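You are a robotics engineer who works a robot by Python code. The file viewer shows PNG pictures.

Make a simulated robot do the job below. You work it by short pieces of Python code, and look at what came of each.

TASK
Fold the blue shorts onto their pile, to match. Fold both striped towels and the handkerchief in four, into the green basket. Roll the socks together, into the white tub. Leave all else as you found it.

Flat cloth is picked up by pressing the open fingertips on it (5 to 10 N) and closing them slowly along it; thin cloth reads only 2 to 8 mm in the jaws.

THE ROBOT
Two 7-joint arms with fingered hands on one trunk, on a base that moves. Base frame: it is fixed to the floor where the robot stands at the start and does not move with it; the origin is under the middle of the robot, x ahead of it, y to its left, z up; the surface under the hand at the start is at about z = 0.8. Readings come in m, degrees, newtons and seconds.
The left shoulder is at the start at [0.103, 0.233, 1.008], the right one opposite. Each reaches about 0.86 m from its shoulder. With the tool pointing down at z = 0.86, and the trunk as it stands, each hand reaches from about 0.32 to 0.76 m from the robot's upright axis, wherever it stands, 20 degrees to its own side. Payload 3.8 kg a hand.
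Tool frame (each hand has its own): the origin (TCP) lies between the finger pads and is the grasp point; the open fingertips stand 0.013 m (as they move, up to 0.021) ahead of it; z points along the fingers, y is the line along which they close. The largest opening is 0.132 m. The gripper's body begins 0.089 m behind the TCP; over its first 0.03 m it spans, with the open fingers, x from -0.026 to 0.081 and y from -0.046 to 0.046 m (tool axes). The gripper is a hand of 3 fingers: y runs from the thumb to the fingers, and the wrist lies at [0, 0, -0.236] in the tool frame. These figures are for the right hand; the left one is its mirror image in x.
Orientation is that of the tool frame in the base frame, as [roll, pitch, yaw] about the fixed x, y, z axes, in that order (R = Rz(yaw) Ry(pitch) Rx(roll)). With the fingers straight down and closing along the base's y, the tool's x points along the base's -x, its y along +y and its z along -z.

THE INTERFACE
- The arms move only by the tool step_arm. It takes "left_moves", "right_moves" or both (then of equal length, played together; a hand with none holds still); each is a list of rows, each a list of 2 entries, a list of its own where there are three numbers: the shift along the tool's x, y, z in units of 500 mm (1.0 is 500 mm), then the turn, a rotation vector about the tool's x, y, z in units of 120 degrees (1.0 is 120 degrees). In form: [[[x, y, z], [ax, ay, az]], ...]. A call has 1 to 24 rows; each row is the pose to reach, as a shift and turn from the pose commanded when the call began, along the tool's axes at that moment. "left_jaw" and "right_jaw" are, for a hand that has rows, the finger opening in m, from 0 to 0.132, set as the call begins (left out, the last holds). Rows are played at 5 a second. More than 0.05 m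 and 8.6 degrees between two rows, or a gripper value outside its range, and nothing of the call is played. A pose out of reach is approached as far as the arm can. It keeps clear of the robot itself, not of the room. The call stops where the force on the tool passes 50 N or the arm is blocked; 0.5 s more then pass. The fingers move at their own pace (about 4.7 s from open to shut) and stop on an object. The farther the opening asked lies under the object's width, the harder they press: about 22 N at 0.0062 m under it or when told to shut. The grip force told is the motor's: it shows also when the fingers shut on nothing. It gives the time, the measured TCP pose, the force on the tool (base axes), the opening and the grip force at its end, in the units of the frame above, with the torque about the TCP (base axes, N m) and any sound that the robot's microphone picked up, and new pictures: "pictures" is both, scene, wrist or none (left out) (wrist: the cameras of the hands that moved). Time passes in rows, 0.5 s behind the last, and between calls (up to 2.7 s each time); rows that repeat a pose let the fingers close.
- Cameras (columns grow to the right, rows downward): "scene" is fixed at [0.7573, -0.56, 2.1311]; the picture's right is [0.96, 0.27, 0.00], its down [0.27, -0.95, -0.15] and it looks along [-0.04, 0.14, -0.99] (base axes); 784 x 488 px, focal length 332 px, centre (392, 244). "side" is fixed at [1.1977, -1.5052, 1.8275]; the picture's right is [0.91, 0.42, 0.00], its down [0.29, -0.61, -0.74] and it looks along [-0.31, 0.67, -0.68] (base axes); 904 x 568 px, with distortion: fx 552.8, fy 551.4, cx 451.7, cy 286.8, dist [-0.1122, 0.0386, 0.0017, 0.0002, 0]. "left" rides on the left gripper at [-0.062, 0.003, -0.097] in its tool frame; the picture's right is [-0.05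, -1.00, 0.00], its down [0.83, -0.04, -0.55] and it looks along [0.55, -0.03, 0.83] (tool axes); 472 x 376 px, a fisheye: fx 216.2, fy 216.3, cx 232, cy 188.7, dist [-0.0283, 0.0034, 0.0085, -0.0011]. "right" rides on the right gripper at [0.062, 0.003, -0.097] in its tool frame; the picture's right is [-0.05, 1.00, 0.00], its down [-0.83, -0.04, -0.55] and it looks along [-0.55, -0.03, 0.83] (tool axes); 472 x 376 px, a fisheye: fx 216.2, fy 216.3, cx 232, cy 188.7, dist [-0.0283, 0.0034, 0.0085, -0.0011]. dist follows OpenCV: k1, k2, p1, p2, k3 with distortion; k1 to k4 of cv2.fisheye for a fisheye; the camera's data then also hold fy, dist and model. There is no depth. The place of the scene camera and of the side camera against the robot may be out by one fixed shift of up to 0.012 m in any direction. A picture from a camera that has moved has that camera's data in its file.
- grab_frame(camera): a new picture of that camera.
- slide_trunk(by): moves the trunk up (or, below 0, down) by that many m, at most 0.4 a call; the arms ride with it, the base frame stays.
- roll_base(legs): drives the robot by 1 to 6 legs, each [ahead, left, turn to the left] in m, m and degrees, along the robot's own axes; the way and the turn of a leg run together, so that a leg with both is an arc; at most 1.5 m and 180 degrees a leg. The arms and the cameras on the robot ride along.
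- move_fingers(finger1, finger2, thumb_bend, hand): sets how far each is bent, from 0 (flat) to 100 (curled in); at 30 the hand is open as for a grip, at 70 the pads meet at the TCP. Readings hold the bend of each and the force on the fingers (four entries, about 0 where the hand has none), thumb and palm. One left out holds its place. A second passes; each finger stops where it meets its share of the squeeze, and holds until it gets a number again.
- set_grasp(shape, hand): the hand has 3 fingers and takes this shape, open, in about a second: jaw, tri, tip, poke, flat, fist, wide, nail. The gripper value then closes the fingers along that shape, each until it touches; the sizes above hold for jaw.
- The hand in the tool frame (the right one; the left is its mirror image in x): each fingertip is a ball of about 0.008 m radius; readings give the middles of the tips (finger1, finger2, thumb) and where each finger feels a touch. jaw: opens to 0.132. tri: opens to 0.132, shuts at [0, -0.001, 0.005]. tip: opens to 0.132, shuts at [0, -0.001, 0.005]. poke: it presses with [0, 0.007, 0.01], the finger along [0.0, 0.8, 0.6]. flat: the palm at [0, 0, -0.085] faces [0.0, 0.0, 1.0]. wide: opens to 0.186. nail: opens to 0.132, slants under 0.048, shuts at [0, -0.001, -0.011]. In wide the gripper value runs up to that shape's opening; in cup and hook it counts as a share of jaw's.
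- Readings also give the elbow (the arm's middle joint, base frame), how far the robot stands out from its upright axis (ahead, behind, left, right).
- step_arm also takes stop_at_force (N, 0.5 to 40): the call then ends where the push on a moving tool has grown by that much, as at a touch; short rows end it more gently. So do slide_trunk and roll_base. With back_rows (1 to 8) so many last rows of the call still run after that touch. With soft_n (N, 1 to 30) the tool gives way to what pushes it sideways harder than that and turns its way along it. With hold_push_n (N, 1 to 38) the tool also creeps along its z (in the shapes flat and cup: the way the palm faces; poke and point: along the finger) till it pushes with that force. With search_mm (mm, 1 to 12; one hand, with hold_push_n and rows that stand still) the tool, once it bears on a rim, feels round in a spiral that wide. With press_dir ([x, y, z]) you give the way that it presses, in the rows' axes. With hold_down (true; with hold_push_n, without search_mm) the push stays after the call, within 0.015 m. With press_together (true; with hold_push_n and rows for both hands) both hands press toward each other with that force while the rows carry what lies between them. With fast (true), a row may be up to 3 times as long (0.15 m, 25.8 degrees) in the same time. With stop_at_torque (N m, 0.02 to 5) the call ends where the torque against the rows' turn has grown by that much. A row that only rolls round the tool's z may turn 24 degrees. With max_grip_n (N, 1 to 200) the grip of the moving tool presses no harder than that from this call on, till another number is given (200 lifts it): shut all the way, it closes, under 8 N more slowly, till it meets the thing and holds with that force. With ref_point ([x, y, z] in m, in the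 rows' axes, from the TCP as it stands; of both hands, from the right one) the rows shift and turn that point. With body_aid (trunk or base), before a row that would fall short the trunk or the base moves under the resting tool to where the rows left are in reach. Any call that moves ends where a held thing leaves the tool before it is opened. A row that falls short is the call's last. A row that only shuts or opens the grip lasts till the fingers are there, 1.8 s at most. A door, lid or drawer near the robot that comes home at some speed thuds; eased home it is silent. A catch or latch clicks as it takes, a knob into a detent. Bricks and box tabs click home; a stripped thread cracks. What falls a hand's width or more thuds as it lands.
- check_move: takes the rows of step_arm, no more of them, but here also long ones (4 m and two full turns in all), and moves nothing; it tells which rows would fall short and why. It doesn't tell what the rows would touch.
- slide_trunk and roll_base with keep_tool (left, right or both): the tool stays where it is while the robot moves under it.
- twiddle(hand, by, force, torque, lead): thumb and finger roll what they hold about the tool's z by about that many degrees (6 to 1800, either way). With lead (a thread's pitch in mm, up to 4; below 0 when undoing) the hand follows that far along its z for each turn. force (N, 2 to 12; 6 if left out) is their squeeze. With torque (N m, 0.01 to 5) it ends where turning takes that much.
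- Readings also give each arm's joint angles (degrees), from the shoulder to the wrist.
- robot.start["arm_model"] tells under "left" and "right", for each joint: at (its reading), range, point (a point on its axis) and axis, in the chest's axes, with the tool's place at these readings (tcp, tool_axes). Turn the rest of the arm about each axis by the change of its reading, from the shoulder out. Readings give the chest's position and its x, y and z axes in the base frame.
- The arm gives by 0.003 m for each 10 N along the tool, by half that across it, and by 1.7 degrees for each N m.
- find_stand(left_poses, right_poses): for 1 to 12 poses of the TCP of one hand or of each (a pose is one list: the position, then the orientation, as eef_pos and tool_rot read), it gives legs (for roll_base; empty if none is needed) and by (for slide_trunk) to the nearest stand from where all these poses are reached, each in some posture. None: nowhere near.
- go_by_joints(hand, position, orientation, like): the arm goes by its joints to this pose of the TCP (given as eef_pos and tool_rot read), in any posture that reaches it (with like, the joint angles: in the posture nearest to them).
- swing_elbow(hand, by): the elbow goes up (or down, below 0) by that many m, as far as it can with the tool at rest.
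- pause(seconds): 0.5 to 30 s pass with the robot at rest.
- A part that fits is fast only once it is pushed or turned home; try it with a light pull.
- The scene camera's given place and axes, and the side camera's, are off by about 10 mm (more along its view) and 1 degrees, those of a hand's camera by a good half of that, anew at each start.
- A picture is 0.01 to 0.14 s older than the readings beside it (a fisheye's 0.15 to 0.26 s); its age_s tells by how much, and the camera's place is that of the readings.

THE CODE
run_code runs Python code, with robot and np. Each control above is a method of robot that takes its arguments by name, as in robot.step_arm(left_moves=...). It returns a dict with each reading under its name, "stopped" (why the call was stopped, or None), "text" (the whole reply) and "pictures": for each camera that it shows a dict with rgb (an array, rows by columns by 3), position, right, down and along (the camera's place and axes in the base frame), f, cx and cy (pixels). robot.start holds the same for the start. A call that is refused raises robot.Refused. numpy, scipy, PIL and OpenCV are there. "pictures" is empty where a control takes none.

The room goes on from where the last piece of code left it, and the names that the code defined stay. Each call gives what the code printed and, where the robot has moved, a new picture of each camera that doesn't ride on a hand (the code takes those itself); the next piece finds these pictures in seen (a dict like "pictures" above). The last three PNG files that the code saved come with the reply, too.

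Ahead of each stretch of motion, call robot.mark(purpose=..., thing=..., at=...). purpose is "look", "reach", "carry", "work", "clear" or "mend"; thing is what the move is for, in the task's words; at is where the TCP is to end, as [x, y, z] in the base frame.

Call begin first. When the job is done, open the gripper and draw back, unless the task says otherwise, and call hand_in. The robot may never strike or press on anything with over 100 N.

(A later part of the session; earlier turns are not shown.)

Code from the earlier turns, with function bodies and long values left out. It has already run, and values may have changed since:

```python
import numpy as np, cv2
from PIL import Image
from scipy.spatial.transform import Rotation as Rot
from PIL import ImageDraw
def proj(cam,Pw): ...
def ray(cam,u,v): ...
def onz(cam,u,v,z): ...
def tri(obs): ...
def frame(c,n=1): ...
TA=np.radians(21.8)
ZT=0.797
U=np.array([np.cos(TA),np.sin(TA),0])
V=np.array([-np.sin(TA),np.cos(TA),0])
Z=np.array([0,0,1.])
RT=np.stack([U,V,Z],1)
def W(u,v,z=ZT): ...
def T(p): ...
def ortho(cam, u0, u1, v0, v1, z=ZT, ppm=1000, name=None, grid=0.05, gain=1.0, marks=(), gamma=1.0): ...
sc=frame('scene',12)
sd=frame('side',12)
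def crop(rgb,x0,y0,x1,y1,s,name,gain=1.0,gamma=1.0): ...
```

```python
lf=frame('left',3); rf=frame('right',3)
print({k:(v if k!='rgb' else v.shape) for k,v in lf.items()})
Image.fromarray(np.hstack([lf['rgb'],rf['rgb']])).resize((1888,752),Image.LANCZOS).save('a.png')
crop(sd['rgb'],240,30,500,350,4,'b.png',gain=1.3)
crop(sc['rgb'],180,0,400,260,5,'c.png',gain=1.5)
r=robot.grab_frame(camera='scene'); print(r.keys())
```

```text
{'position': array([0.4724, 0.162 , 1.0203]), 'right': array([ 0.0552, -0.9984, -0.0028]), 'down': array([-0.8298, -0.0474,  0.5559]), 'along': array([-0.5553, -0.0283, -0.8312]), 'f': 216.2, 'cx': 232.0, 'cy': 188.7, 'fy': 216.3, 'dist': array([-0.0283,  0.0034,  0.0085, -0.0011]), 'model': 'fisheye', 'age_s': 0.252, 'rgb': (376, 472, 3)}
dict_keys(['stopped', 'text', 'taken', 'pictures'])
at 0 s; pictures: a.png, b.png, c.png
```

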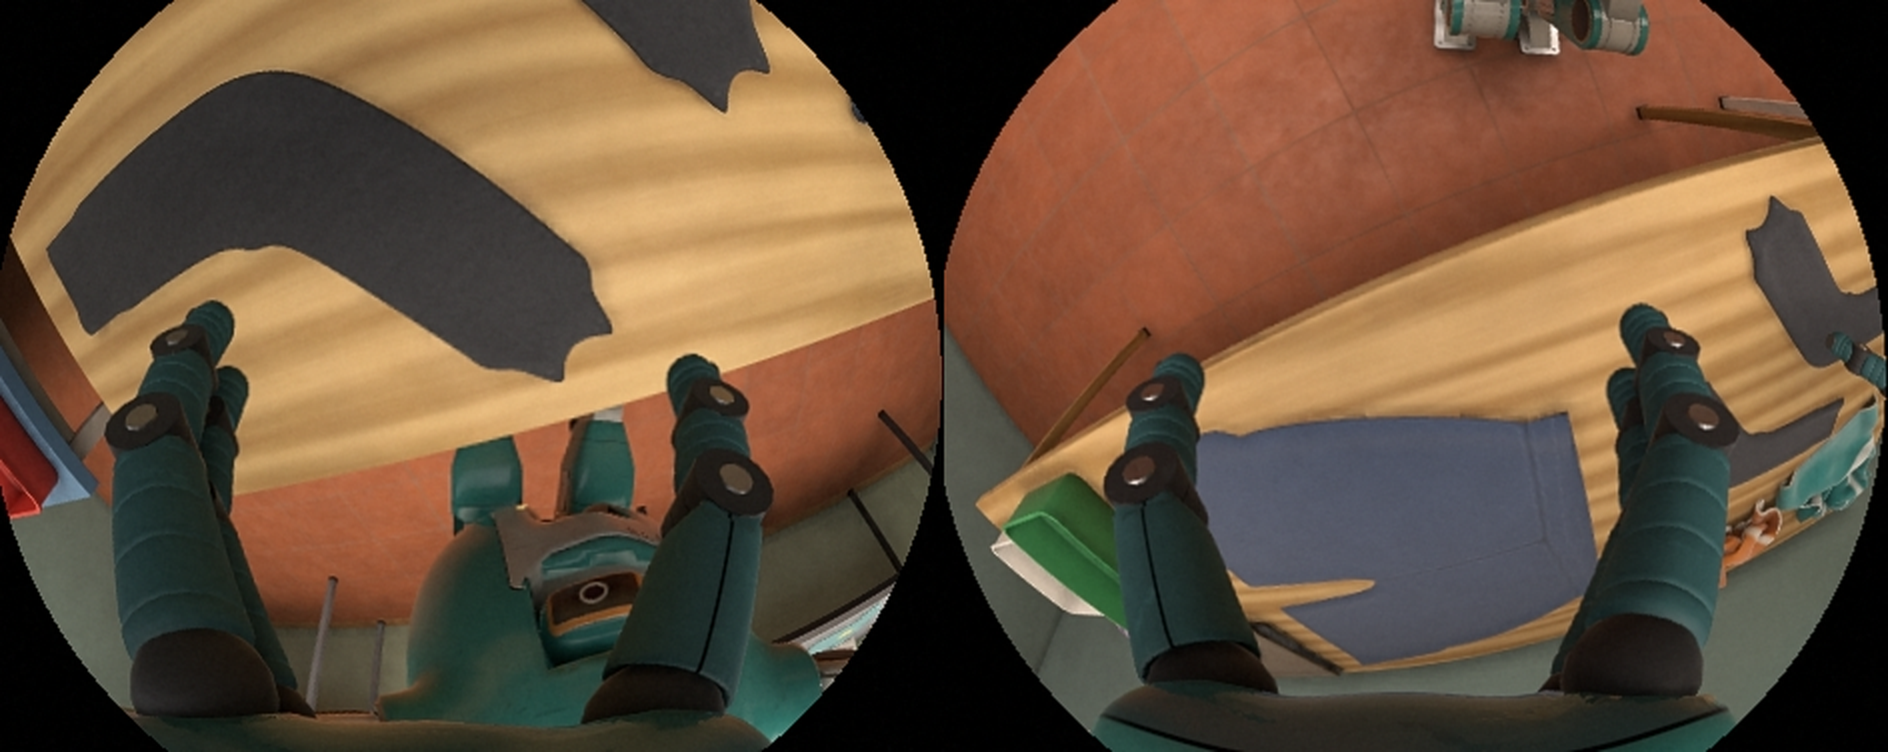

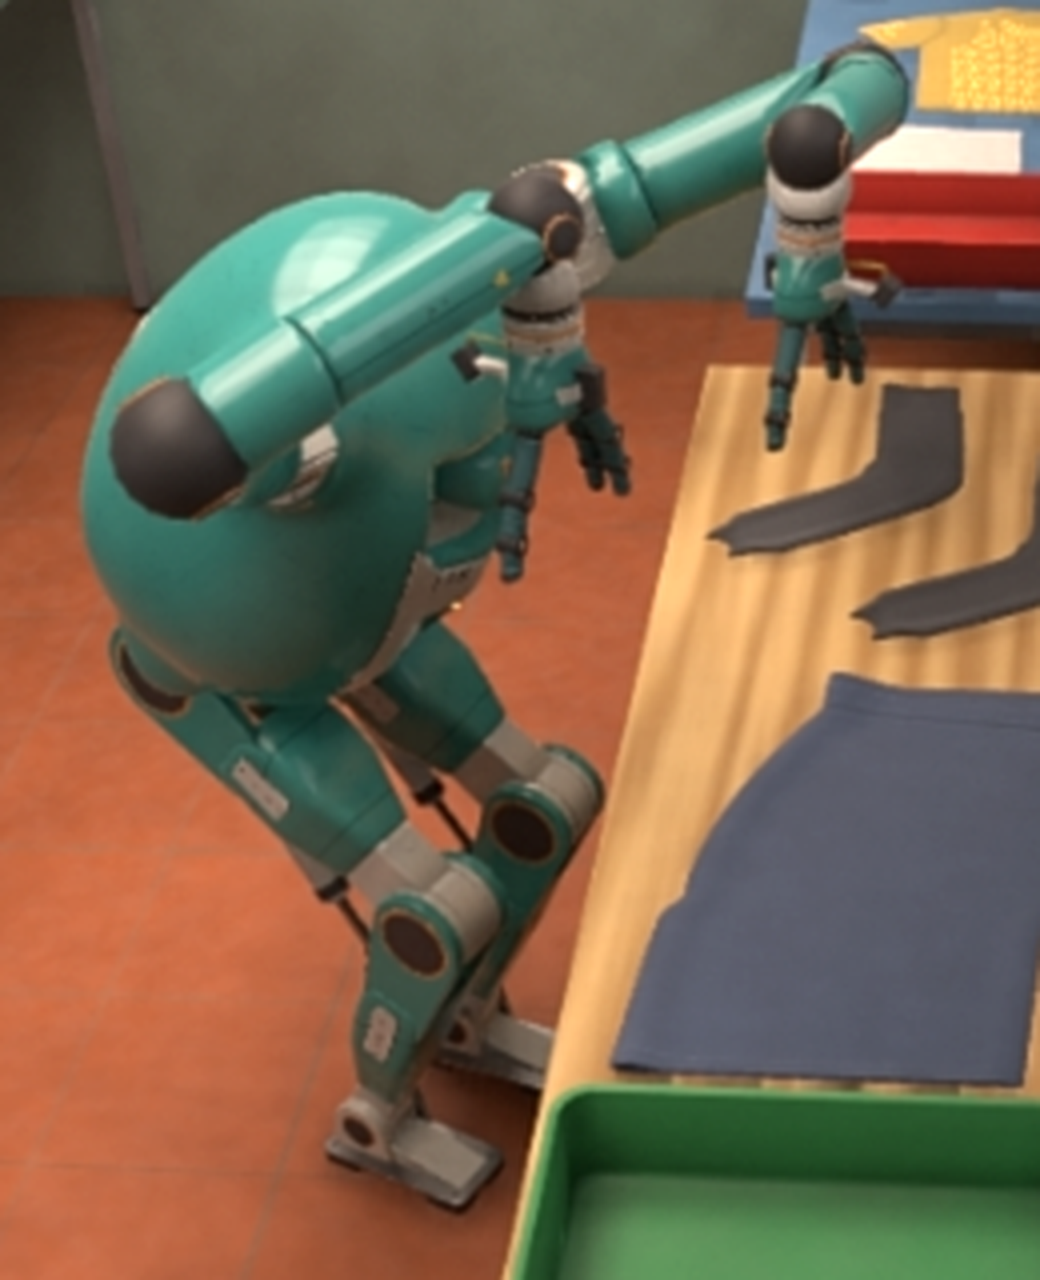

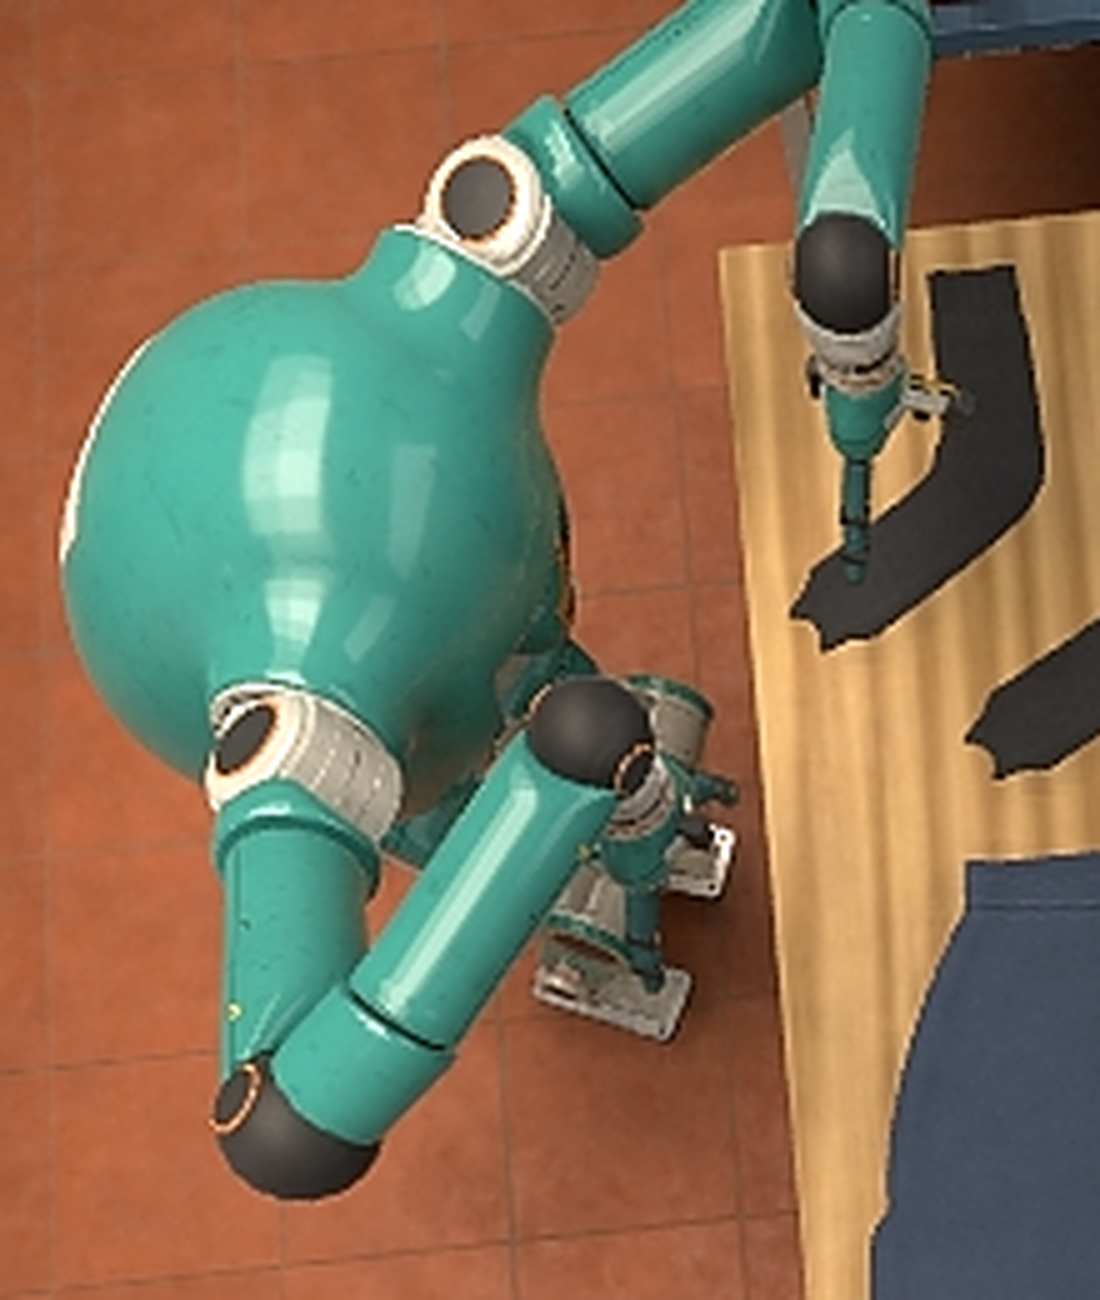

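```python
from scipy.optimize import least_squares
sp=[(85,520),(150,310),(200,255),(260,215),(330,195),(400,197),(95,570),(120,620),(170,665),(230,692),(290,700),(340,690),(390,655),(430,620),(460,595),(490,545)]
cp=[(65,560),(75,470),(110,390),(170,320),(240,288),(555,470),(570,540),(572,600),(555,640),(510,700),(450,780),(70,620),(100,700),(150,750),(200,780)]
rays=[(sd['position'],ray(sd,240+x/4-.5,30+y/4-.5)) for x,y in sp]+[(sc['position'],ray(sc,180+x/5-.5,y/5-.5)) for x,y in cp]
lp=[(408,690),(410,620),(430,565),(465,530)]
rays+=[(lf['position'],ray(lf,x/2,y/2)) for x,y in lp]
def res(q):
    c=np.array([q[0],q[6],q[1]]);R=Rot.from_euler('y',q[5]).as_matrix();S=np.diag(1/np.array(q[2:5]))@R.T
    o=[]
    for p,r in rays:
        a=S@(p-c);b=S@r;b/=np.linalg.norm(b);o.append((np.linalg.norm(a-b*(a@b))-1)*0.2)
    return o+[q[6]*0.5]
f=least_squares(res,[-0.03,0.9,0.2,0.2,0.25,0.5,0]);print(f.x.round(3),np.round(f.fun,3))
q=f.x;R=Rot.from_euler('y',q[5]).as_matrix()
t=np.linspace(0,2*np.pi,721);pts=(R@np.stack([q[2]*np.cos(t),0*t,q[4]*np.sin(t)])).T+[q[0],0,q[1]]
for z in np.arange(0.66,1.1,0.04):
    m=abs(pts[:,2]-z)<0.005
    if m.any():print(round(z,2),pts[m,0].max().round(3))
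print('knee',tri([(sd,240+412/4,30+940/4),(rf,(1455-944)/2,18/2)]))
print(onz(sd,240+495/4,30+900/4,0.4),onz(sd,240+500/4,30+1160/4,0.02))
# tips in pictures
st=robot.start
def Rm(rpy): return Rot.from_euler('xyz',rpy,degrees=True).as_matrix()
for h in('left','right'):
    for tp in st[h+'_fingertips']:
        w=np.array(st[h+'_eef_pos'])+Rm(st[h+'_tool_rot'])@tp
        print(h,w.round(3),(proj(sc,w)-[180,0]+.5)*5,(proj(sd,w)-[240,30]+.5)*4)
print(robot.find_stand(left_poses=[list(W(0.84,-0.33,0.81))+[180,0,-180+21.8]],right_poses=[list(W(0.94,-0.73,0.81))+[180,0,-180+21.8]]))
```

```text
[-0.054  0.83   0.185  0.207  0.308  0.65  -0.004] [ 0.01   0.014  0.012  0.008 -0.001 -0.008  0.006  0.001 -0.005 -0.004
  0.003  0.006 -0.003 -0.007 -0.003 -0.01  -0.008 -0.009 -0.008 -0.004
 -0.006 -0.002  0.002  0.009  0.004 -0.007  0.006 -0.005 -0.    -0.004
 -0.007 -0.     0.001  0.007  0.005 -0.002]
0.66 0.046
0.7 0.082
0.74 0.112
0.78 0.136
0.82 0.156
0.86 0.17
0.9 0.18
0.94 0.184
0.98 0.183
1.02 0.175
1.06 0.153
1.1 0.09
knee (array([ 0.11575557, -0.14939508,  0.39517675]), [array([7.1, 0.2]), array([-5.2, -6.9])])
[ 0.13518439 -0.07583059  0.4       ] [ 0.10470044 -0.09304517  0.02      ]
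left [0.421 0.234 0.919] [926.5794487  387.25014697] [881.98593538 358.6477845 ]
left [0.398 0.234 0.919] [898.8940322  380.02511769] [859.32326924 354.09585206]
left [0.409 0.084 0.919] [858.35718627 551.17797522] [799.54130248 424.17572424]
right [ 0.366 -0.146  0.991] [697.68279931 767.16781417] [621.90261336 454.96418338]
right [ 0.391 -0.147  0.991] [729.12619839 775.68191492] [648.32582358 460.23182317]
right [ 0.378 -0.296  0.991] [649.56291791 963.50440131] [536.32409121 544.83454077]
{'stopped': None, 'text': 'legs: None\nby: None', 'legs': None, 'by': None, 'pictures': {}}
at 0 s; pictures: scene, side
```

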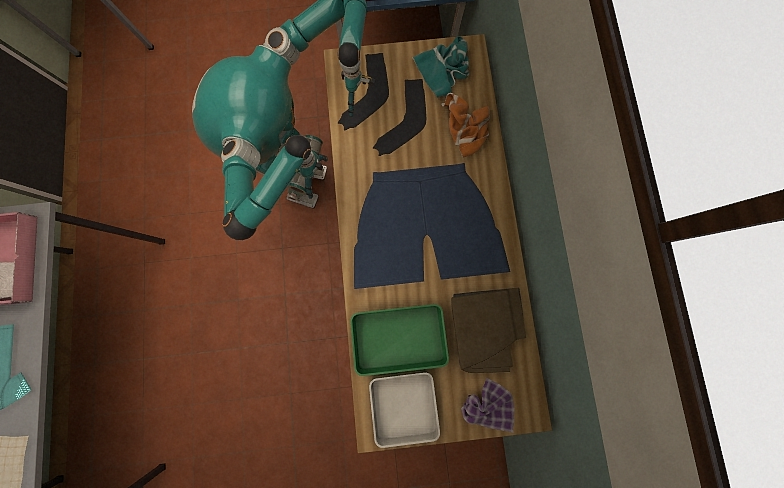

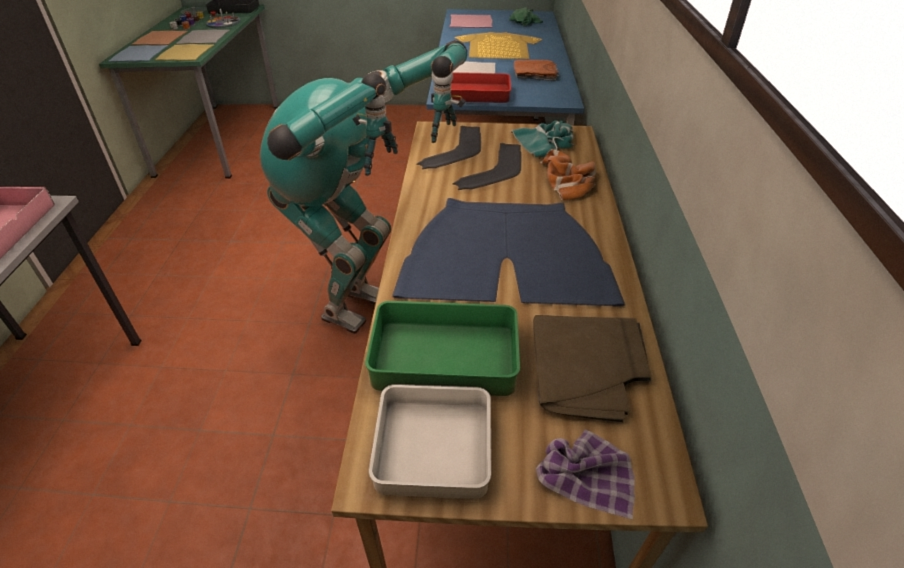

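```python
crop(sd['rgb'],320,240,720,540,4,'a.png',gain=1.3)
im1=crop(sd['rgb'],355,120,460,185,12,'b.png',gain=1.5)
im2=crop(sc['rgb'],295,95,365,205,10,'c.png',gain=2.2)
for h,cam in(('left',lf),('right',rf)):
    for tp in st[h+'_fingertips']:
        w=np.array(st[h+'_eef_pos'])+Rm(st[h+'_tool_rot'])@tp
        print(h,(proj(cam,w)+.5)*2+[944*(h=='right'),0])
```

```text
left [213.18783978 320.56873934]
left [229.23032365 384.62117366]
left [700.27255769 377.62169415]
right [1659.59523102  315.12912562]
right [1642.85889091  383.38226633]
right [1172.04886157  372.57758919]
at 0 s; pictures: a.png, b.png, c.png
```

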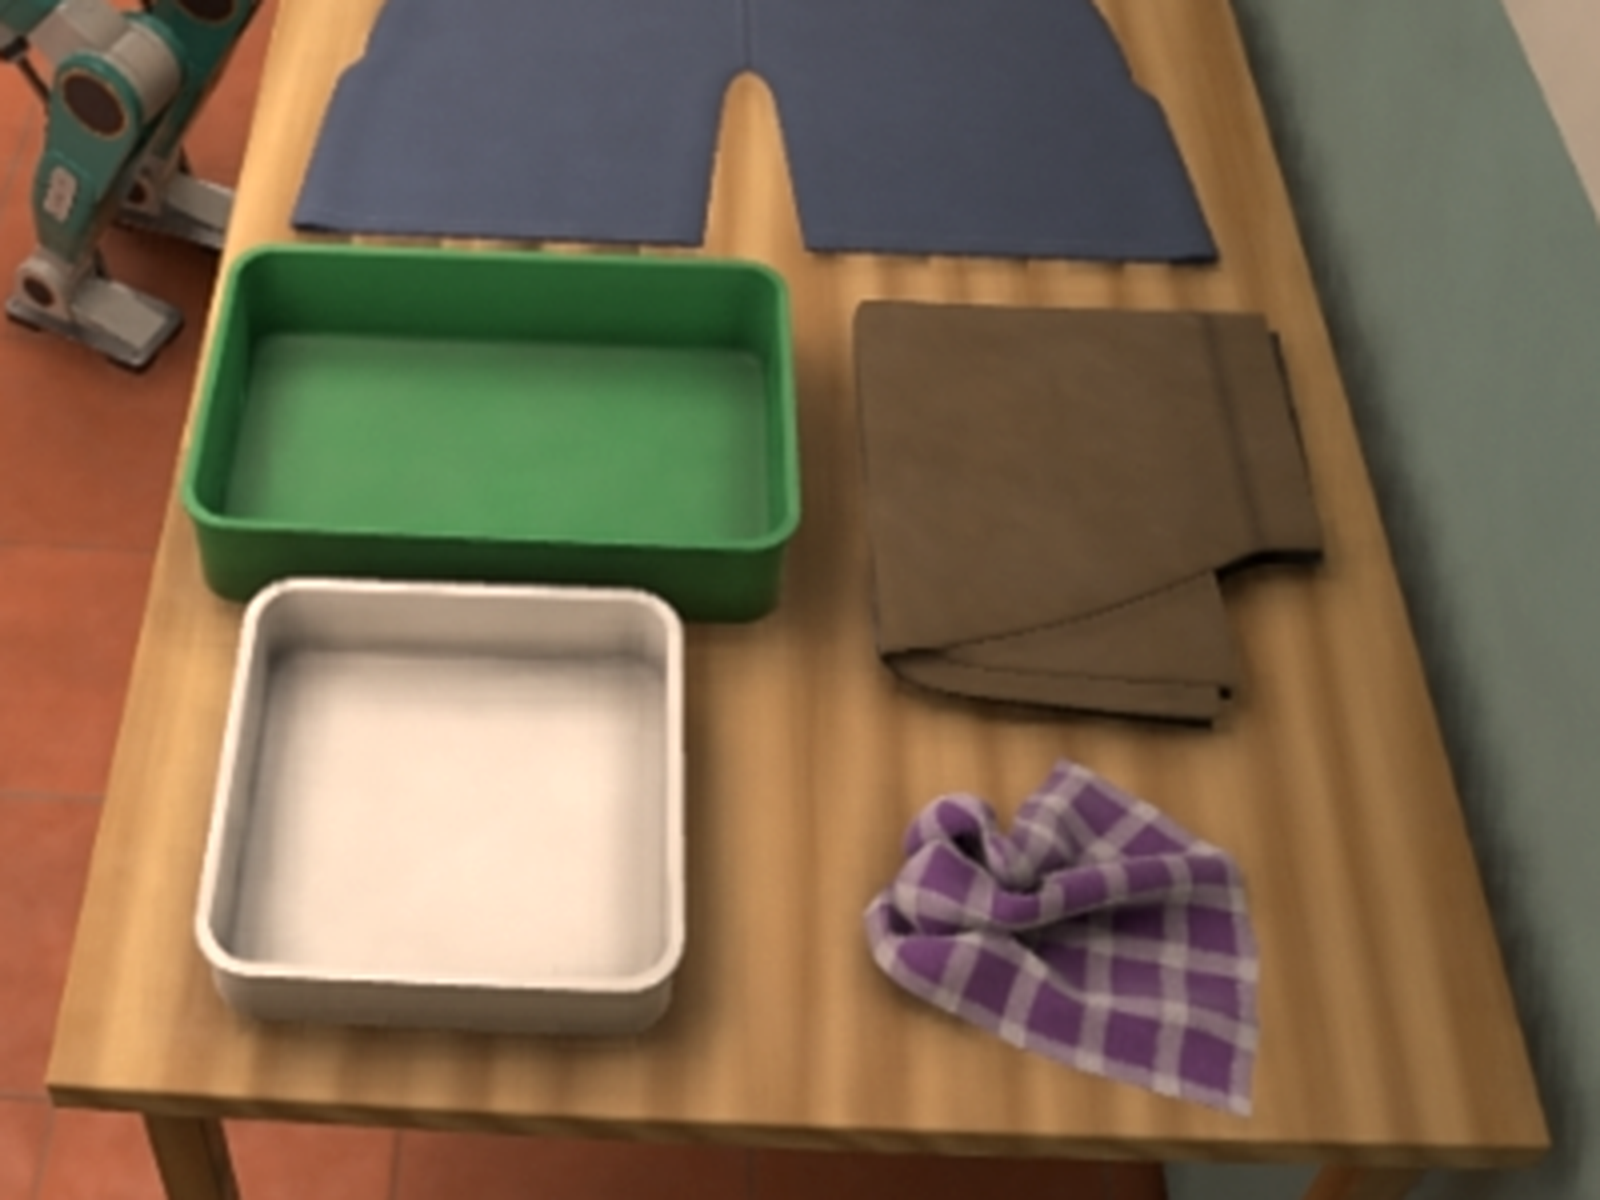

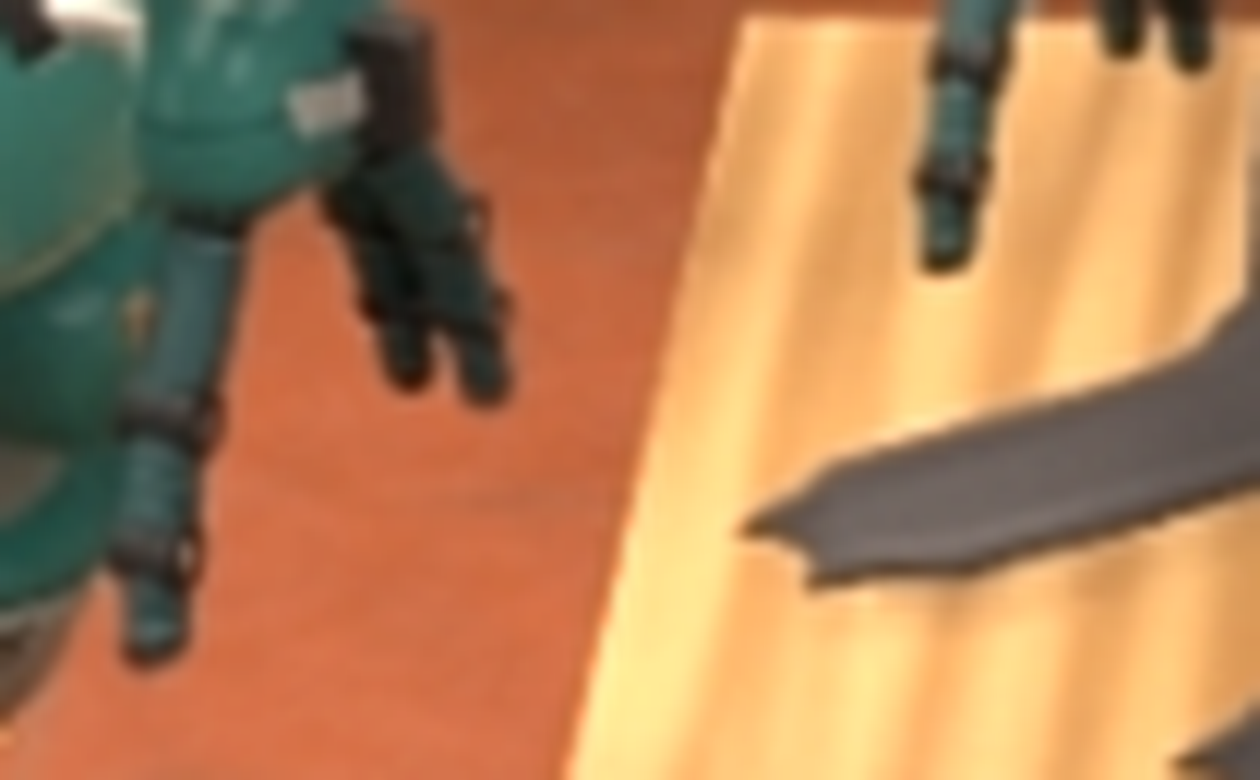

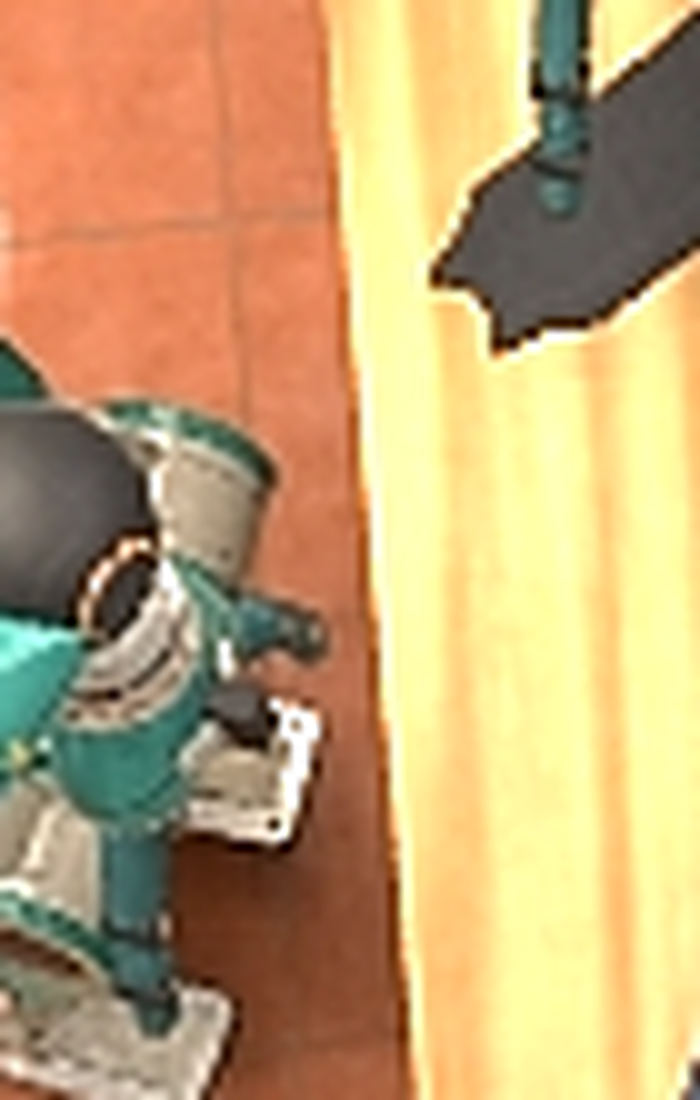

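```python
def px(x0,y0,s,X,Y): return (x0+X/s-.5,y0+Y/s-.5)
A=lambda X,Y:(sc,'scene',px(310,20,5,X,Y)); B=lambda X,Y:(sc,'scene',px(320,230,5,X,Y)); C=lambda X,Y:(sd,'side',px(400,100,5,X,Y)); D=lambda X,Y:(sd,'side',px(320,240,4,X,Y))
E=lambda X,Y:(sd,'side',px(355,120,12,X,Y)); F=lambda X,Y:(sc,'scene',px(295,95,10,X,Y))
L=lambda X,Y:(lf,'left',px(0,0,2,X,Y)); Rr=lambda X,Y:(rf,'right',px(0,0,2,X-944,Y))
# (height above table or None, observations)
PTS=[(0,[A(69,149),C(85,106)]),(0,[A(873,70),C(960,131)]),(0,[B(189,1116),D(46,1085),Rr(977,503)]),(0,[B(1158,1002),D(1552,1146)]),
(.004,[A(279,172),C(304,130),L(92,334)]),(.004,[A(362,165),C(399,136),L(47,249)]),(.003,[A(140,516),C(85,321),L(562,381),Rr(1773,197)]),(.003,[A(171,553),C(113,346),L(612,332),Rr(1746,232)]),
(.004,[A(477,300),C(501,217)]),(.004,[A(561,296),C(601,226)]),(.003,[A(314,641),C(264,420),L(725,112)]),(.003,[A(345,681),C(294,449),L(770,72)]),
(None,[A(316,762),C(241,491),Rr(1567,412)]),(.002,[B(171,295),D(291,227)]),(.002,[B(519,257),D(702,245)]),(.002,[B(604,247),D(806,250)]),(.002,[B(951,209),D(1220,263)]),(.003,[B(536,26),D(748,71),Rr(1374,582)]),(.002,[B(965,1011),D(1251,1116)])]
def tipsW(r,h): return [np.array(r[h+'_eef_pos'])+Rm(r[h+'_tool_rot'])@np.array(t) for t in r[h+'_fingertips']]
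tl=tipsW(st,'left');tr=tipsW(st,'right')
KNOWN=[(tl[2],E(945,245),1.2),(tl[0],E(1192,48),1.2),(tl[1],E(1125,35),1.2),(tr[2],E(153,632),1.2),(tr[1],E(486,380),1.2),(tr[0],E(409,366),1.2),(tl[2],F(560,197),1),(tr[2],F(157,1015),1),(tr[1],F(305,642),1),
(tl[0],L(212,322),2),(tl[1],L(230,385),2),(tl[2],L(692,378),2),(tr[0],Rr(1642,326),2),(tr[1],Rr(1625,388),2),(tr[2],Rr(1180,377),2)]
NAMES=['scene','side','left','right']
def corr(cam,c):
    M=np.stack([cam['right'],cam['down'],cam['along']],1); o=dict(cam)
    o['position']=np.asarray(cam['position'])+M@c[:3]; M2=M@Rot.from_rotvec(c[3:]).as_matrix()
    o['right'],o['down'],o['along']=M2.T; return o
ZOBS=[]
def BA():
    x0=np.concatenate([np.zeros(24),[0.797]]+[onz(o[0][0],*o[0][2],0.8) for _,o in PTS])
    def res(x):
        cs={n:x[6*i:6*i+6] for i,n in enumerate(NAMES)};zt=x[24];o=[]
        for n in NAMES:
            k=1 if n in('scene','side') else 0.5
            o+=list(cs[n][:3]/(0.012*k))+list(cs[n][3:]/(np.radians(0.8)*k))
        for i,(h,obs) in enumerate(PTS):
            p=x[25+3*i:28+3*i]
            if h is not None:o.append((p[2]-zt-h)/0.0015)
            for cam,n,uv in obs:o+=list((proj(corr(cam,cs[n]),p)-uv)/(0.4 if n in('scene','side') else 1.2))
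        for p,(cam,n,uv),s in KNOWN:o+=list((proj(corr(cam,cs[n]),p)-uv)/s)
        for z in ZOBS:o.append((zt-z)/0.002)
        return np.array(o)
    f=least_squares(res,x0,loss='soft_l1'); print('cost',f.cost,'zt',f.x[24])
    return {n:f.x[6*i:6*i+6] for i,n in enumerate(NAMES)},f.x[24],f.x[25:].reshape(-1,3),f
CC,zt,pp,f=BA()
for n in NAMES:print(n,(CC[n][:3]*1000).round(1),np.degrees(CC[n][3:]).round(2))
print(np.array([T(p) for p in pp]).round(3))
print(np.round(f.fun[-30:],1))
```

```text
cost 15.64051663083033 zt 0.8030766207179293
scene [  0.1  -4.7 -15. ] [ 0.28 -0.    0.4 ]
side [  6.8 -17.5   0.3] [0.04 0.34 0.31]
left [ 1.3  0.3 -3.3] [0.32 0.27 0.01]
right [ 2.3 -1.5 -7.5] [ 0.18 -0.06 -0.5 ]
[[ 0.309  0.324  0.803]
 [ 1.041  0.321  0.803]
 [ 0.301 -1.36   0.803]
 [ 1.033 -1.363  0.803]
 [ 0.494  0.277  0.807]
 [ 0.572  0.275  0.807]
 [ 0.343 -0.038  0.806]
 [ 0.367 -0.074  0.806]
 [ 0.655  0.132  0.808]
 [ 0.731  0.127  0.807]
 [ 0.481 -0.169  0.805]
 [ 0.504 -0.207  0.806]
 [ 0.471 -0.282  0.818]
 [ 0.346 -0.752  0.806]
 [ 0.625 -0.755  0.805]
 [ 0.695 -0.755  0.805]
 [ 0.975 -0.756  0.805]
 [ 0.661 -0.57   0.807]
 [ 0.887 -1.352  0.805]]
[ 0.1  0.8  0.2  0.5  0.1  0.5  0.1  0.   0.3 -0.5  0.2 -0.6  0.3  0.4
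 -0.   0.4  0.6  0.5  0.4  0.3 -0.3  0.2 -0.5  0.2  0.1 -0.   0.4  0.7
 -0.5 -0.1]
at 0 s; pictures: none, as the robot has not moved
```

```python
from scipy.spatial.transform import Slerp
from scipy.interpolate import PchipInterpolator, CubicSpline
TA=np.radians(21.55); ZT=0.803
U=np.array([np.cos(TA),np.sin(TA),0]); V=np.array([-np.sin(TA),np.cos(TA),0]); RT=np.stack([U,V,Z],1)
def W(u,v,z=None): return U*u+V*v+Z*(ZT if z is None else z)
def cam(c,n=1): return corr(frame(c,n),CC[c])
R0=np.diag([-1.,1,-1])
def ori(psi=0,tf=0,tl=0):
    # psi: yaw in table axes (0: fingers at +v); tf: fingers point forward(+u) by deg; tl: fingers point left(+v) by deg
    return RT@Rot.from_rotvec(np.radians([tl,-tf,0])).as_matrix()@Rot.from_euler('z',psi,degrees=True).as_matrix()@R0
def ps(u,v,h,psi=0,tf=0,tl=0): return (W(u,v,ZT+h),ori(psi,tf,tl))
S=dict(robot.start); LOG=[]
def upd(r):
    global S
    S.update({k:v for k,v in r.items() if k!='pictures'}); LOG.append({k:v for k,v in r.items() if k not in('pictures',)}); return r
def cur(h): return (np.array(S[h+'_eef_pos'],float),Rm(S[h+'_tool_rot']))
def desc(R):
    M=RT.T@R; z=M[:,2]; ax=np.cross([0,0,-1],z); s=np.linalg.norm(ax); rv=ax/s*np.arctan2(s,-z[2]) if s>1e-9 else ax
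    Y=Rot.from_rotvec(rv).as_matrix().T@M@R0
    return np.round([np.degrees(np.arctan2(Y[1,0],Y[0,0])),-np.degrees(rv[1]),np.degrees(rv[0])],1)
def stand():
    x,y,hd=S['robot x, y, heading']; t=T([x,y,0]); return np.array([t[0],t[1],hd-np.degrees(TA)])
def show(hs=('left','right')):
    for h in hs:
        p,R=cur(h); print(h[0].upper(),(T(p)-[0,0,ZT]).round(4),desc(R),'F',T(S[h+'_force']).round(1),'w',S[h+'_gripper_width'],'g',S[h+'_finger_force'],'q',np.round(S[h+'_joint angles']).astype(int))
    print('t',S['clock'],'stand',stand().round(3),'stopped',S['stopped'])
def rows_of(p0,poses):
    return [[list(map(float,p0[1].T@(p-p0[0])/0.5)),list(map(float,Rot.from_matrix(p0[1].T@R).as_rotvec()/np.radians(120)))] for p,R in poses]
def curve(pts,smooth=True):
    P_=np.array([p for p,_ in pts]); t=np.arange(len(pts),dtype=float)
    rv=[np.zeros(3)]
    sl=Slerp(t,Rot.from_matrix([R for _,R in pts]))
    f=PchipInterpolator(t,P_,axis=0) if smooth and len(pts)>2 else (lambda s:np.stack([np.interp(s,t,P_[:,i]) for i in range(3)],-1))
    return lambda s:(f(s),sl(np.clip(s,0,t[-1])))
def plan(paths,step=0.035,rstep=7.5,smooth=True,ease=True,starts=None):
    hs=list(paths); n=len(paths[hs[0]]); assert all(len(paths[h])==n for h in hs)
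    cv={h:curve([(starts or {}).get(h,cur(h))]+list(paths[h]),smooth) for h in hs}
    s=np.linspace(0,n,60*n+1); cost=np.zeros(len(s)-1)
    for h in hs:
        p,R=cv[h](s); cost=np.maximum(cost,np.maximum(np.linalg.norm(np.diff(p,axis=0),axis=1)/step,np.degrees((R[:-1].inv()*R[1:]).magnitude())/rstep))
    c=np.concatenate([[0],np.cumsum(cost+1e-9)]); tot=c[-1]
    if ease and tot>2.5:
        N=int(np.ceil(tot-1.0))+2; w=np.ones(N); w[0]=w[-1]=0.5
    else: N=max(1,int(np.ceil(tot))); w=np.ones(N)
    ss=np.interp(np.cumsum(w)/w.sum()*tot,c,s); out={}
    for h in hs:
        p,R=cv[h](ss); out[h]=list(zip(p,R.as_matrix()))
    return out
def play(pl,jaw=None,hold=0,pics=None,**kw):
    hs=list(pl); pl={h:list(pl[h])+[pl[h][-1]]*hold for h in hs}; N=len(pl[hs[0]]); k=int(np.ceil(N/24)); idx=np.array_split(np.arange(N),k)
    for j,ii in enumerate(idx):
        a={h+'_moves':rows_of(cur(h),[pl[h][i] for i in ii]) for h in hs}
        if jaw is not None and j==0:
            for h in hs:
                g=jaw.get(h) if isinstance(jaw,dict) else jaw
                if g is not None:a[h+'_jaw']=float(g)
        r=upd(robot.step_arm(**a,**kw))
        if r['stopped']: print('STOPPED:',r['stopped']); break
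    extra=[l for l in r['text'].split('\n') if not any(l.startswith(x) for x in('left_','right_','clock','trunk','robot x','stands','chest'))]
    if extra:print(' | '.join(extra))
    return r
def go(left=None,right=None,jaw=None,step=0.04,rstep=7.5,smooth=True,hold=0,ease=True,**kw):
    paths={h:(p if isinstance(p,list) else [p]) for h,p in(('left',left),('right',right)) if p is not None}
    return play(plan(paths,step,rstep,smooth,ease),jaw,hold,**kw)
def chk(left=None,right=None,at=None):
    a={}
    for h,p in(('left',left),('right',right)):
        if p is None:continue
        p=p if isinstance(p,list) else [p]
        if at is not None:
            s0=stand(); Rz=Rot.from_euler('z',s0[2]-at[2],degrees=True).as_matrix()
            p=[(W(s0[0],s0[1],0)+Rz@(q-W(at[0],at[1],0)),Rz@R) for q,R in p]
        a[h+'_moves']=rows_of(cur(h),p)
    try: print(robot.check_move(**a)['text'])
    except robot.Refused as e: print('refused',e)
def leg(frm,to):
    th=np.radians(to[2]-frm[2]); d=Rot.from_euler('z',-np.radians(frm[2])-th/2).apply([to[0]-frm[0],to[1]-frm[1],0])
    if abs(th)>1e-6:d=d*(th/2)/np.sin(th/2)
    return [float(d[0]),float(d[1]),float(np.degrees(th))]
def drive(*tos,**kw):
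    f=stand();legs=[]
    for t in tos: legs.append(leg(f,t)); f=t
    r=upd(robot.roll_base(legs=legs,**kw))
    if r['stopped']:print('STOPPED:',r['stopped'])
    return r
def mark(purpose,thing,p): robot.mark(purpose=purpose,thing=thing,at=[round(float(x),3) for x in (p[0] if isinstance(p,tuple) else p)])
show()
at=(0.10,-0.47,0)
chk(left=[ps(.48,-.305,.05,-90),ps(.48,-.305,.015,-90),ps(.41,-.305,.17,-90),ps(.55,-.305,.17,-90),ps(.70,-.305,.03,-90,-15)],right=[ps(.365,-.725,.05,-90),ps(.365,-.725,.015,-90),ps(.355,-.725,.27,-90),ps(.6,-.725,.27,-90),ps(.81,-.725,.03,-90,0)],at=at)
ortho(cam('scene',4),0.28,1.06,-0.9,-0.2,z=ZT+.003,ppm=1500,name='a.png',gain=1.5)
```

```text
L [ 0.4399 -0.0019  0.1206] [-21.5  -0.    0.2] F [0. 0. 0.] w 0.1319 g 0.1 q [130  76 -67 122 -65  98 -10]
R [ 0.2709 -0.344   0.1926] [-21.5   0.5   0.1] F [0. 0. 0.] w 0.1319 g 0.2 q [ 154   89  -83  122  126 -101  -21]
t 0.0 stand [-1.000e-03  1.000e-03 -2.155e+01] stopped None
right hand would fall short: row 1, 2, 3 (row 1: joint 4, 6 at its end (1 is at the shoulder); short by 0.062 m and 30.0 degrees; another posture of the arm reaches the last pose; with body_aid the robot looks for a place from which the rows are in reach)
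left fingertips at the last pose, as now bent (base frame): [[0.669, 0.154, 0.809], [0.669, 0.178, 0.809], [0.526, 0.166, 0.848]]
right fingertips at the last pose, as now bent (base frame): [[0.783, -0.243, 0.828], [0.783, -0.267, 0.828], [0.634, -0.254, 0.829]]
at 0 s; pictures: scene, side, a.png
```

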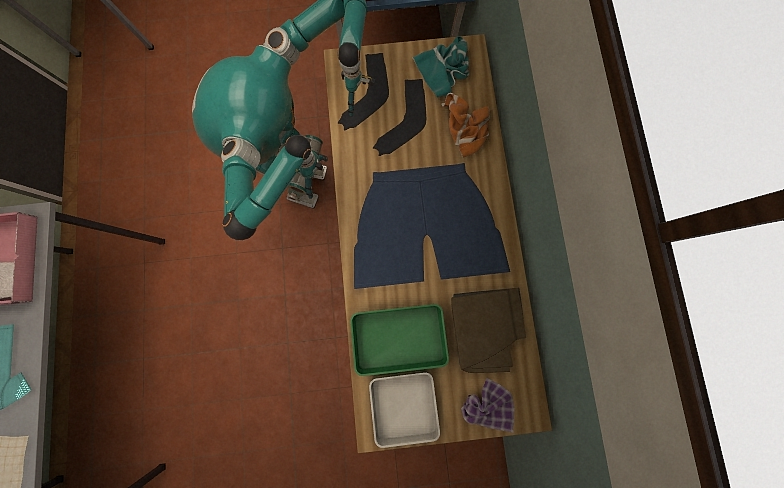

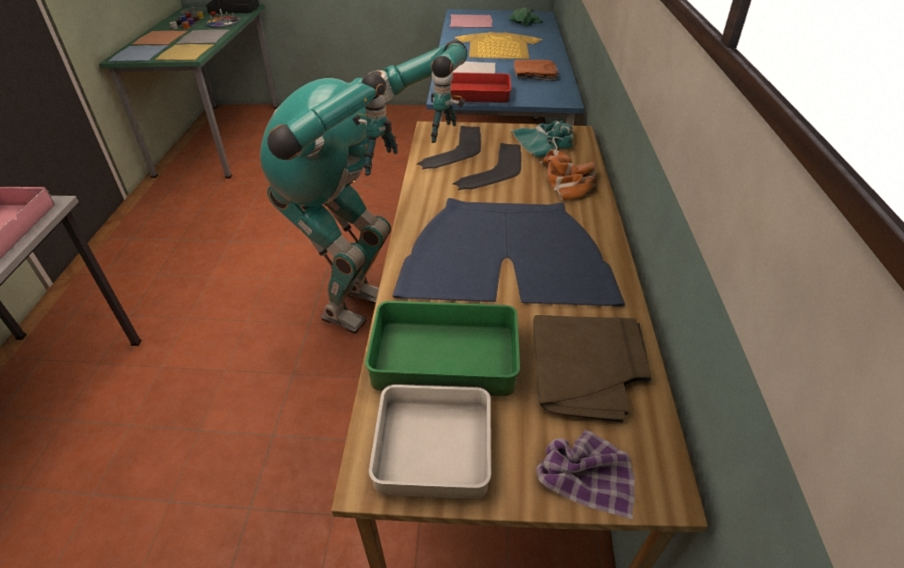

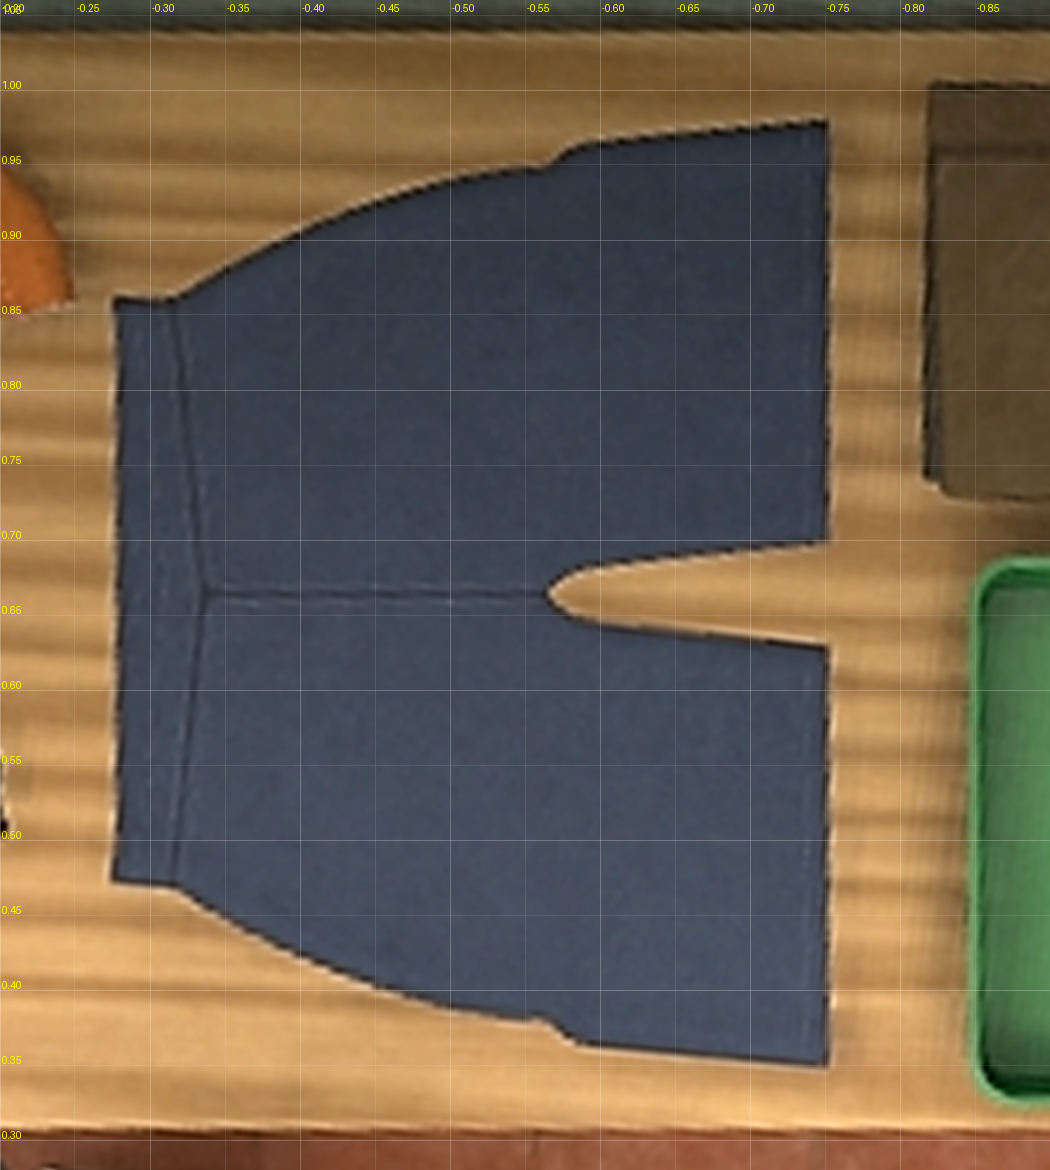

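```python
AM=robot.start['arm_model']
def fk(h,q,full=False):
    m=AM[h]; R=np.eye(3); t=np.zeros(3); ax=[];pt=[]
    for i in range(7):
        a=np.array(m['axis'][i]);a=a/np.linalg.norm(a);p=np.array(m['point'][i])
        ax.append(R@a);pt.append(R@p+t)
        Ri=Rot.from_rotvec(a*np.radians(q[i]-m['at'][i])).as_matrix(); t=R@(p-Ri@p)+t; R=R@Ri
    p=R@np.array(m['tcp'])+t; Rt=R@np.array(m['tool_axes']).T
    return (p,Rt,np.array(ax),np.array(pt)) if full else (p,Rt)
def chest(at=None):
    c=np.array(S['chest position'],float);Rc=np.array(S['chest axes'],float).T
    if at is not None:
        s0=stand(); Rz=Rot.from_euler('z',at[2]-s0[2],degrees=True).as_matrix()
        c=W(at[0],at[1],0)+Rz@(c-W(s0[0],s0[1],0));Rc=Rz@Rc
    return c,Rc
for h in('left','right'):
    c,Rc=chest();p,R=fk(h,S[h+'_joint angles']);print(c+Rc@p,(Rc@R).round(2).tolist())
def ik(h,pose,q0,at=None,it=60):
    c,Rc=chest(at);pt_=Rc.T@(pose[0]-c);Rt=Rc.T@pose[1];q=np.array(q0,float);rg=np.array(AM[h]['range']);lo=rg[:,0]+2;hi=rg[:,1]-2
    for k in range(it):
        p,R,ax,pt=fk(h,q,True);e=np.concatenate([pt_-p,0.25*Rot.from_matrix(Rt@R.T).as_rotvec()])
        if np.linalg.norm(e)<3e-4:break
        J=np.vstack([np.cross(ax,p-pt).T,0.25*ax.T]);w=np.ones(7)
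        for _ in range(3):
            Jw=J*w;dq=np.degrees(w*(Jw.T@np.linalg.solve(Jw@Jw.T+1e-4*np.eye(6),e)))
            bad=((q>=hi)&(dq>0))|((q<=lo)&(dq<0))
            if not bad.any():break
            w[bad]=0
        q=np.clip(q+dq*min(1,12/np.abs(dq).max()),lo,hi)
    return q,np.linalg.norm(e)
def track(h,poses,at=None,q0=None,start=None):
    q=S[h+'_joint angles'] if q0 is None else q0
    for P_ in poses:
        q,e=ik(h,P_,q,at); print(h[0],(T(P_[0])-[0,0,ZT]).round(3),desc(P_[1]),q.round().astype(int),'OK' if e<1e-3 else 'ERR %.3f'%e)
    return q
for u0 in(0.10,0.05,0.0):
    at=(u0,-0.47,0);print(at)
    track('right',[ps(.45,-.725,.15,-40),ps(.365,-.725,.05,-90),ps(.365,-.725,.015,-90),ps(.355,-.725,.27,-90),ps(.6,-.725,.27,-90),ps(.81,-.725,.03,-90,0)],at)
    chk(right=[ps(.365,-.725,.05,-90),ps(.365,-.725,.015,-90),ps(.355,-.725,.27,-90),ps(.6,-.725,.27,-90),ps(.81,-.725,.03,-90,0)],at=at)
```

```text
[0.40968093 0.15987462 0.92330198] [[-1.0, -0.0, -0.0], [-0.0, 1.0, 0.0], [0.0, 0.0, -1.0]]
[ 0.37839611 -0.22044661  0.99524811] [[-1.0, 0.0, 0.01], [0.0, 1.0, 0.01], [-0.01, 0.01, -1.0]]
(0.1, -0.47, 0)
r [ 0.45  -0.725  0.15 ] [-40.  -0.   0.] [154  99 -88 132 124 -98  17] OK
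r [ 0.365 -0.725  0.05 ] [-90.  -0.   0.] [ 168  103 -121  142  119  -87   65] ERR 0.057
r [ 0.365 -0.725  0.015] [-90.  -0.   0.] [ 168  100 -132  142  112  -79   63] ERR 0.064
r [ 0.355 -0.725  0.27 ] [-90.  -0.   0.] [ 168   98  -73  128  148 -113   80] ERR 0.011
r [ 0.6   -0.725  0.27 ] [-90.  -0.   0.] [ 156   77  -87   85  119 -113   46] OK
r [ 0.81  -0.725  0.03 ] [-90.  -0.   0.] [128  46 -94  34 108 -90  15] OK
right hand would fall short: row 1, 2, 3 (row 1: joint 4, 6 at its end (1 is at the shoulder); short by 0.062 m and 30.0 degrees; another posture of the arm reaches the last pose; with body_aid the robot looks for a place from which the rows are in reach)
right fingertips at the last pose, as now bent (base frame): [[0.783, -0.243, 0.828], [0.783, -0.267, 0.828], [0.634, -0.254, 0.829]]
(0.05, -0.47, 0)
r [ 0.45  -0.725  0.15 ] [-40.  -0.   0.] [151  94 -90 123 120 -97  11] OK
r [ 0.365 -0.725  0.05 ] [-90.  -0.   0.] [ 168  101 -123  142  113  -82   66] ERR 0.022
r [ 0.365 -0.725  0.015] [-90.  -0.   0.] [ 168   98 -132  142  107  -75   66] ERR 0.027
r [ 0.355 -0.725  0.27 ] [-90.  -0.   0.] [ 168   95  -81  122  140 -113   73] ERR 0.007
r [ 0.6   -0.725  0.27 ] [-90.  -0.   0.] [ 154   70  -89   72  115 -113   38] OK
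r [ 0.81  -0.725  0.03 ] [-90.  -0.   0.] [127  32 -93   5 107 -93   1] ERR 0.030
right hand would fall short: row 1, 2, 3, 5 (row 1: joint 4, 6 at its end (1 is at the shoulder); short by 0.013 m and 7.0 degrees; no clear posture reaches the last pose from here; it does with the base 0.1 m ahead and 0.0 to the left; it does with the tool turned by [0.0, -30.0, 0.0] degrees about the base axes; with body_aid the robot looks for a place from which the rows are in reach)
right fingertips at the last pose, as now bent (base frame): [[0.833, -0.243, 0.828], [0.833, -0.267, 0.828], [0.684, -0.255, 0.829]]
(0.0, -0.47, 0)
r [ 0.45  -0.725  0.15 ] [-40.  -0.   0.] [149  89 -91 113 117 -97   6] OK
r [ 0.365 -0.725  0.05 ] [-90.  -0.   0.] [145  99 -99 139 109 -84  67] OK
r [ 0.365 -0.725  0.015] [-90.  -0.   0.] [ 140   98 -102  140  103  -79   68] OK
r [ 0.355 -0.725  0.27 ] [-90.  -0.   0.] [ 168   91  -87  114  134 -113   65] OK
r [ 0.6   -0.725  0.27 ] [-90.  -0.   0.] [ 153   60  -93   54  113 -112   27] OK
r [ 0.81  -0.725  0.03 ] [-90.  -0.   0.] [126  32 -94   6 109 -89   1] ERR 0.071
right hand would fall short: row 5 (row 5: the arm is stretched; short by 0.17 m and 0.0 degrees; no clear posture reaches the last pose from here; it does with the base 0.2 m ahead and 0.0 to the left; with body_aid the robot looks for a place from which the rows are in reach)
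right fingertips at the last pose, as now bent (base frame): [[0.883, -0.243, 0.828], [0.883, -0.267, 0.828], [0.734, -0.255, 0.829]]
at 0 s; pictures: scene, side
```

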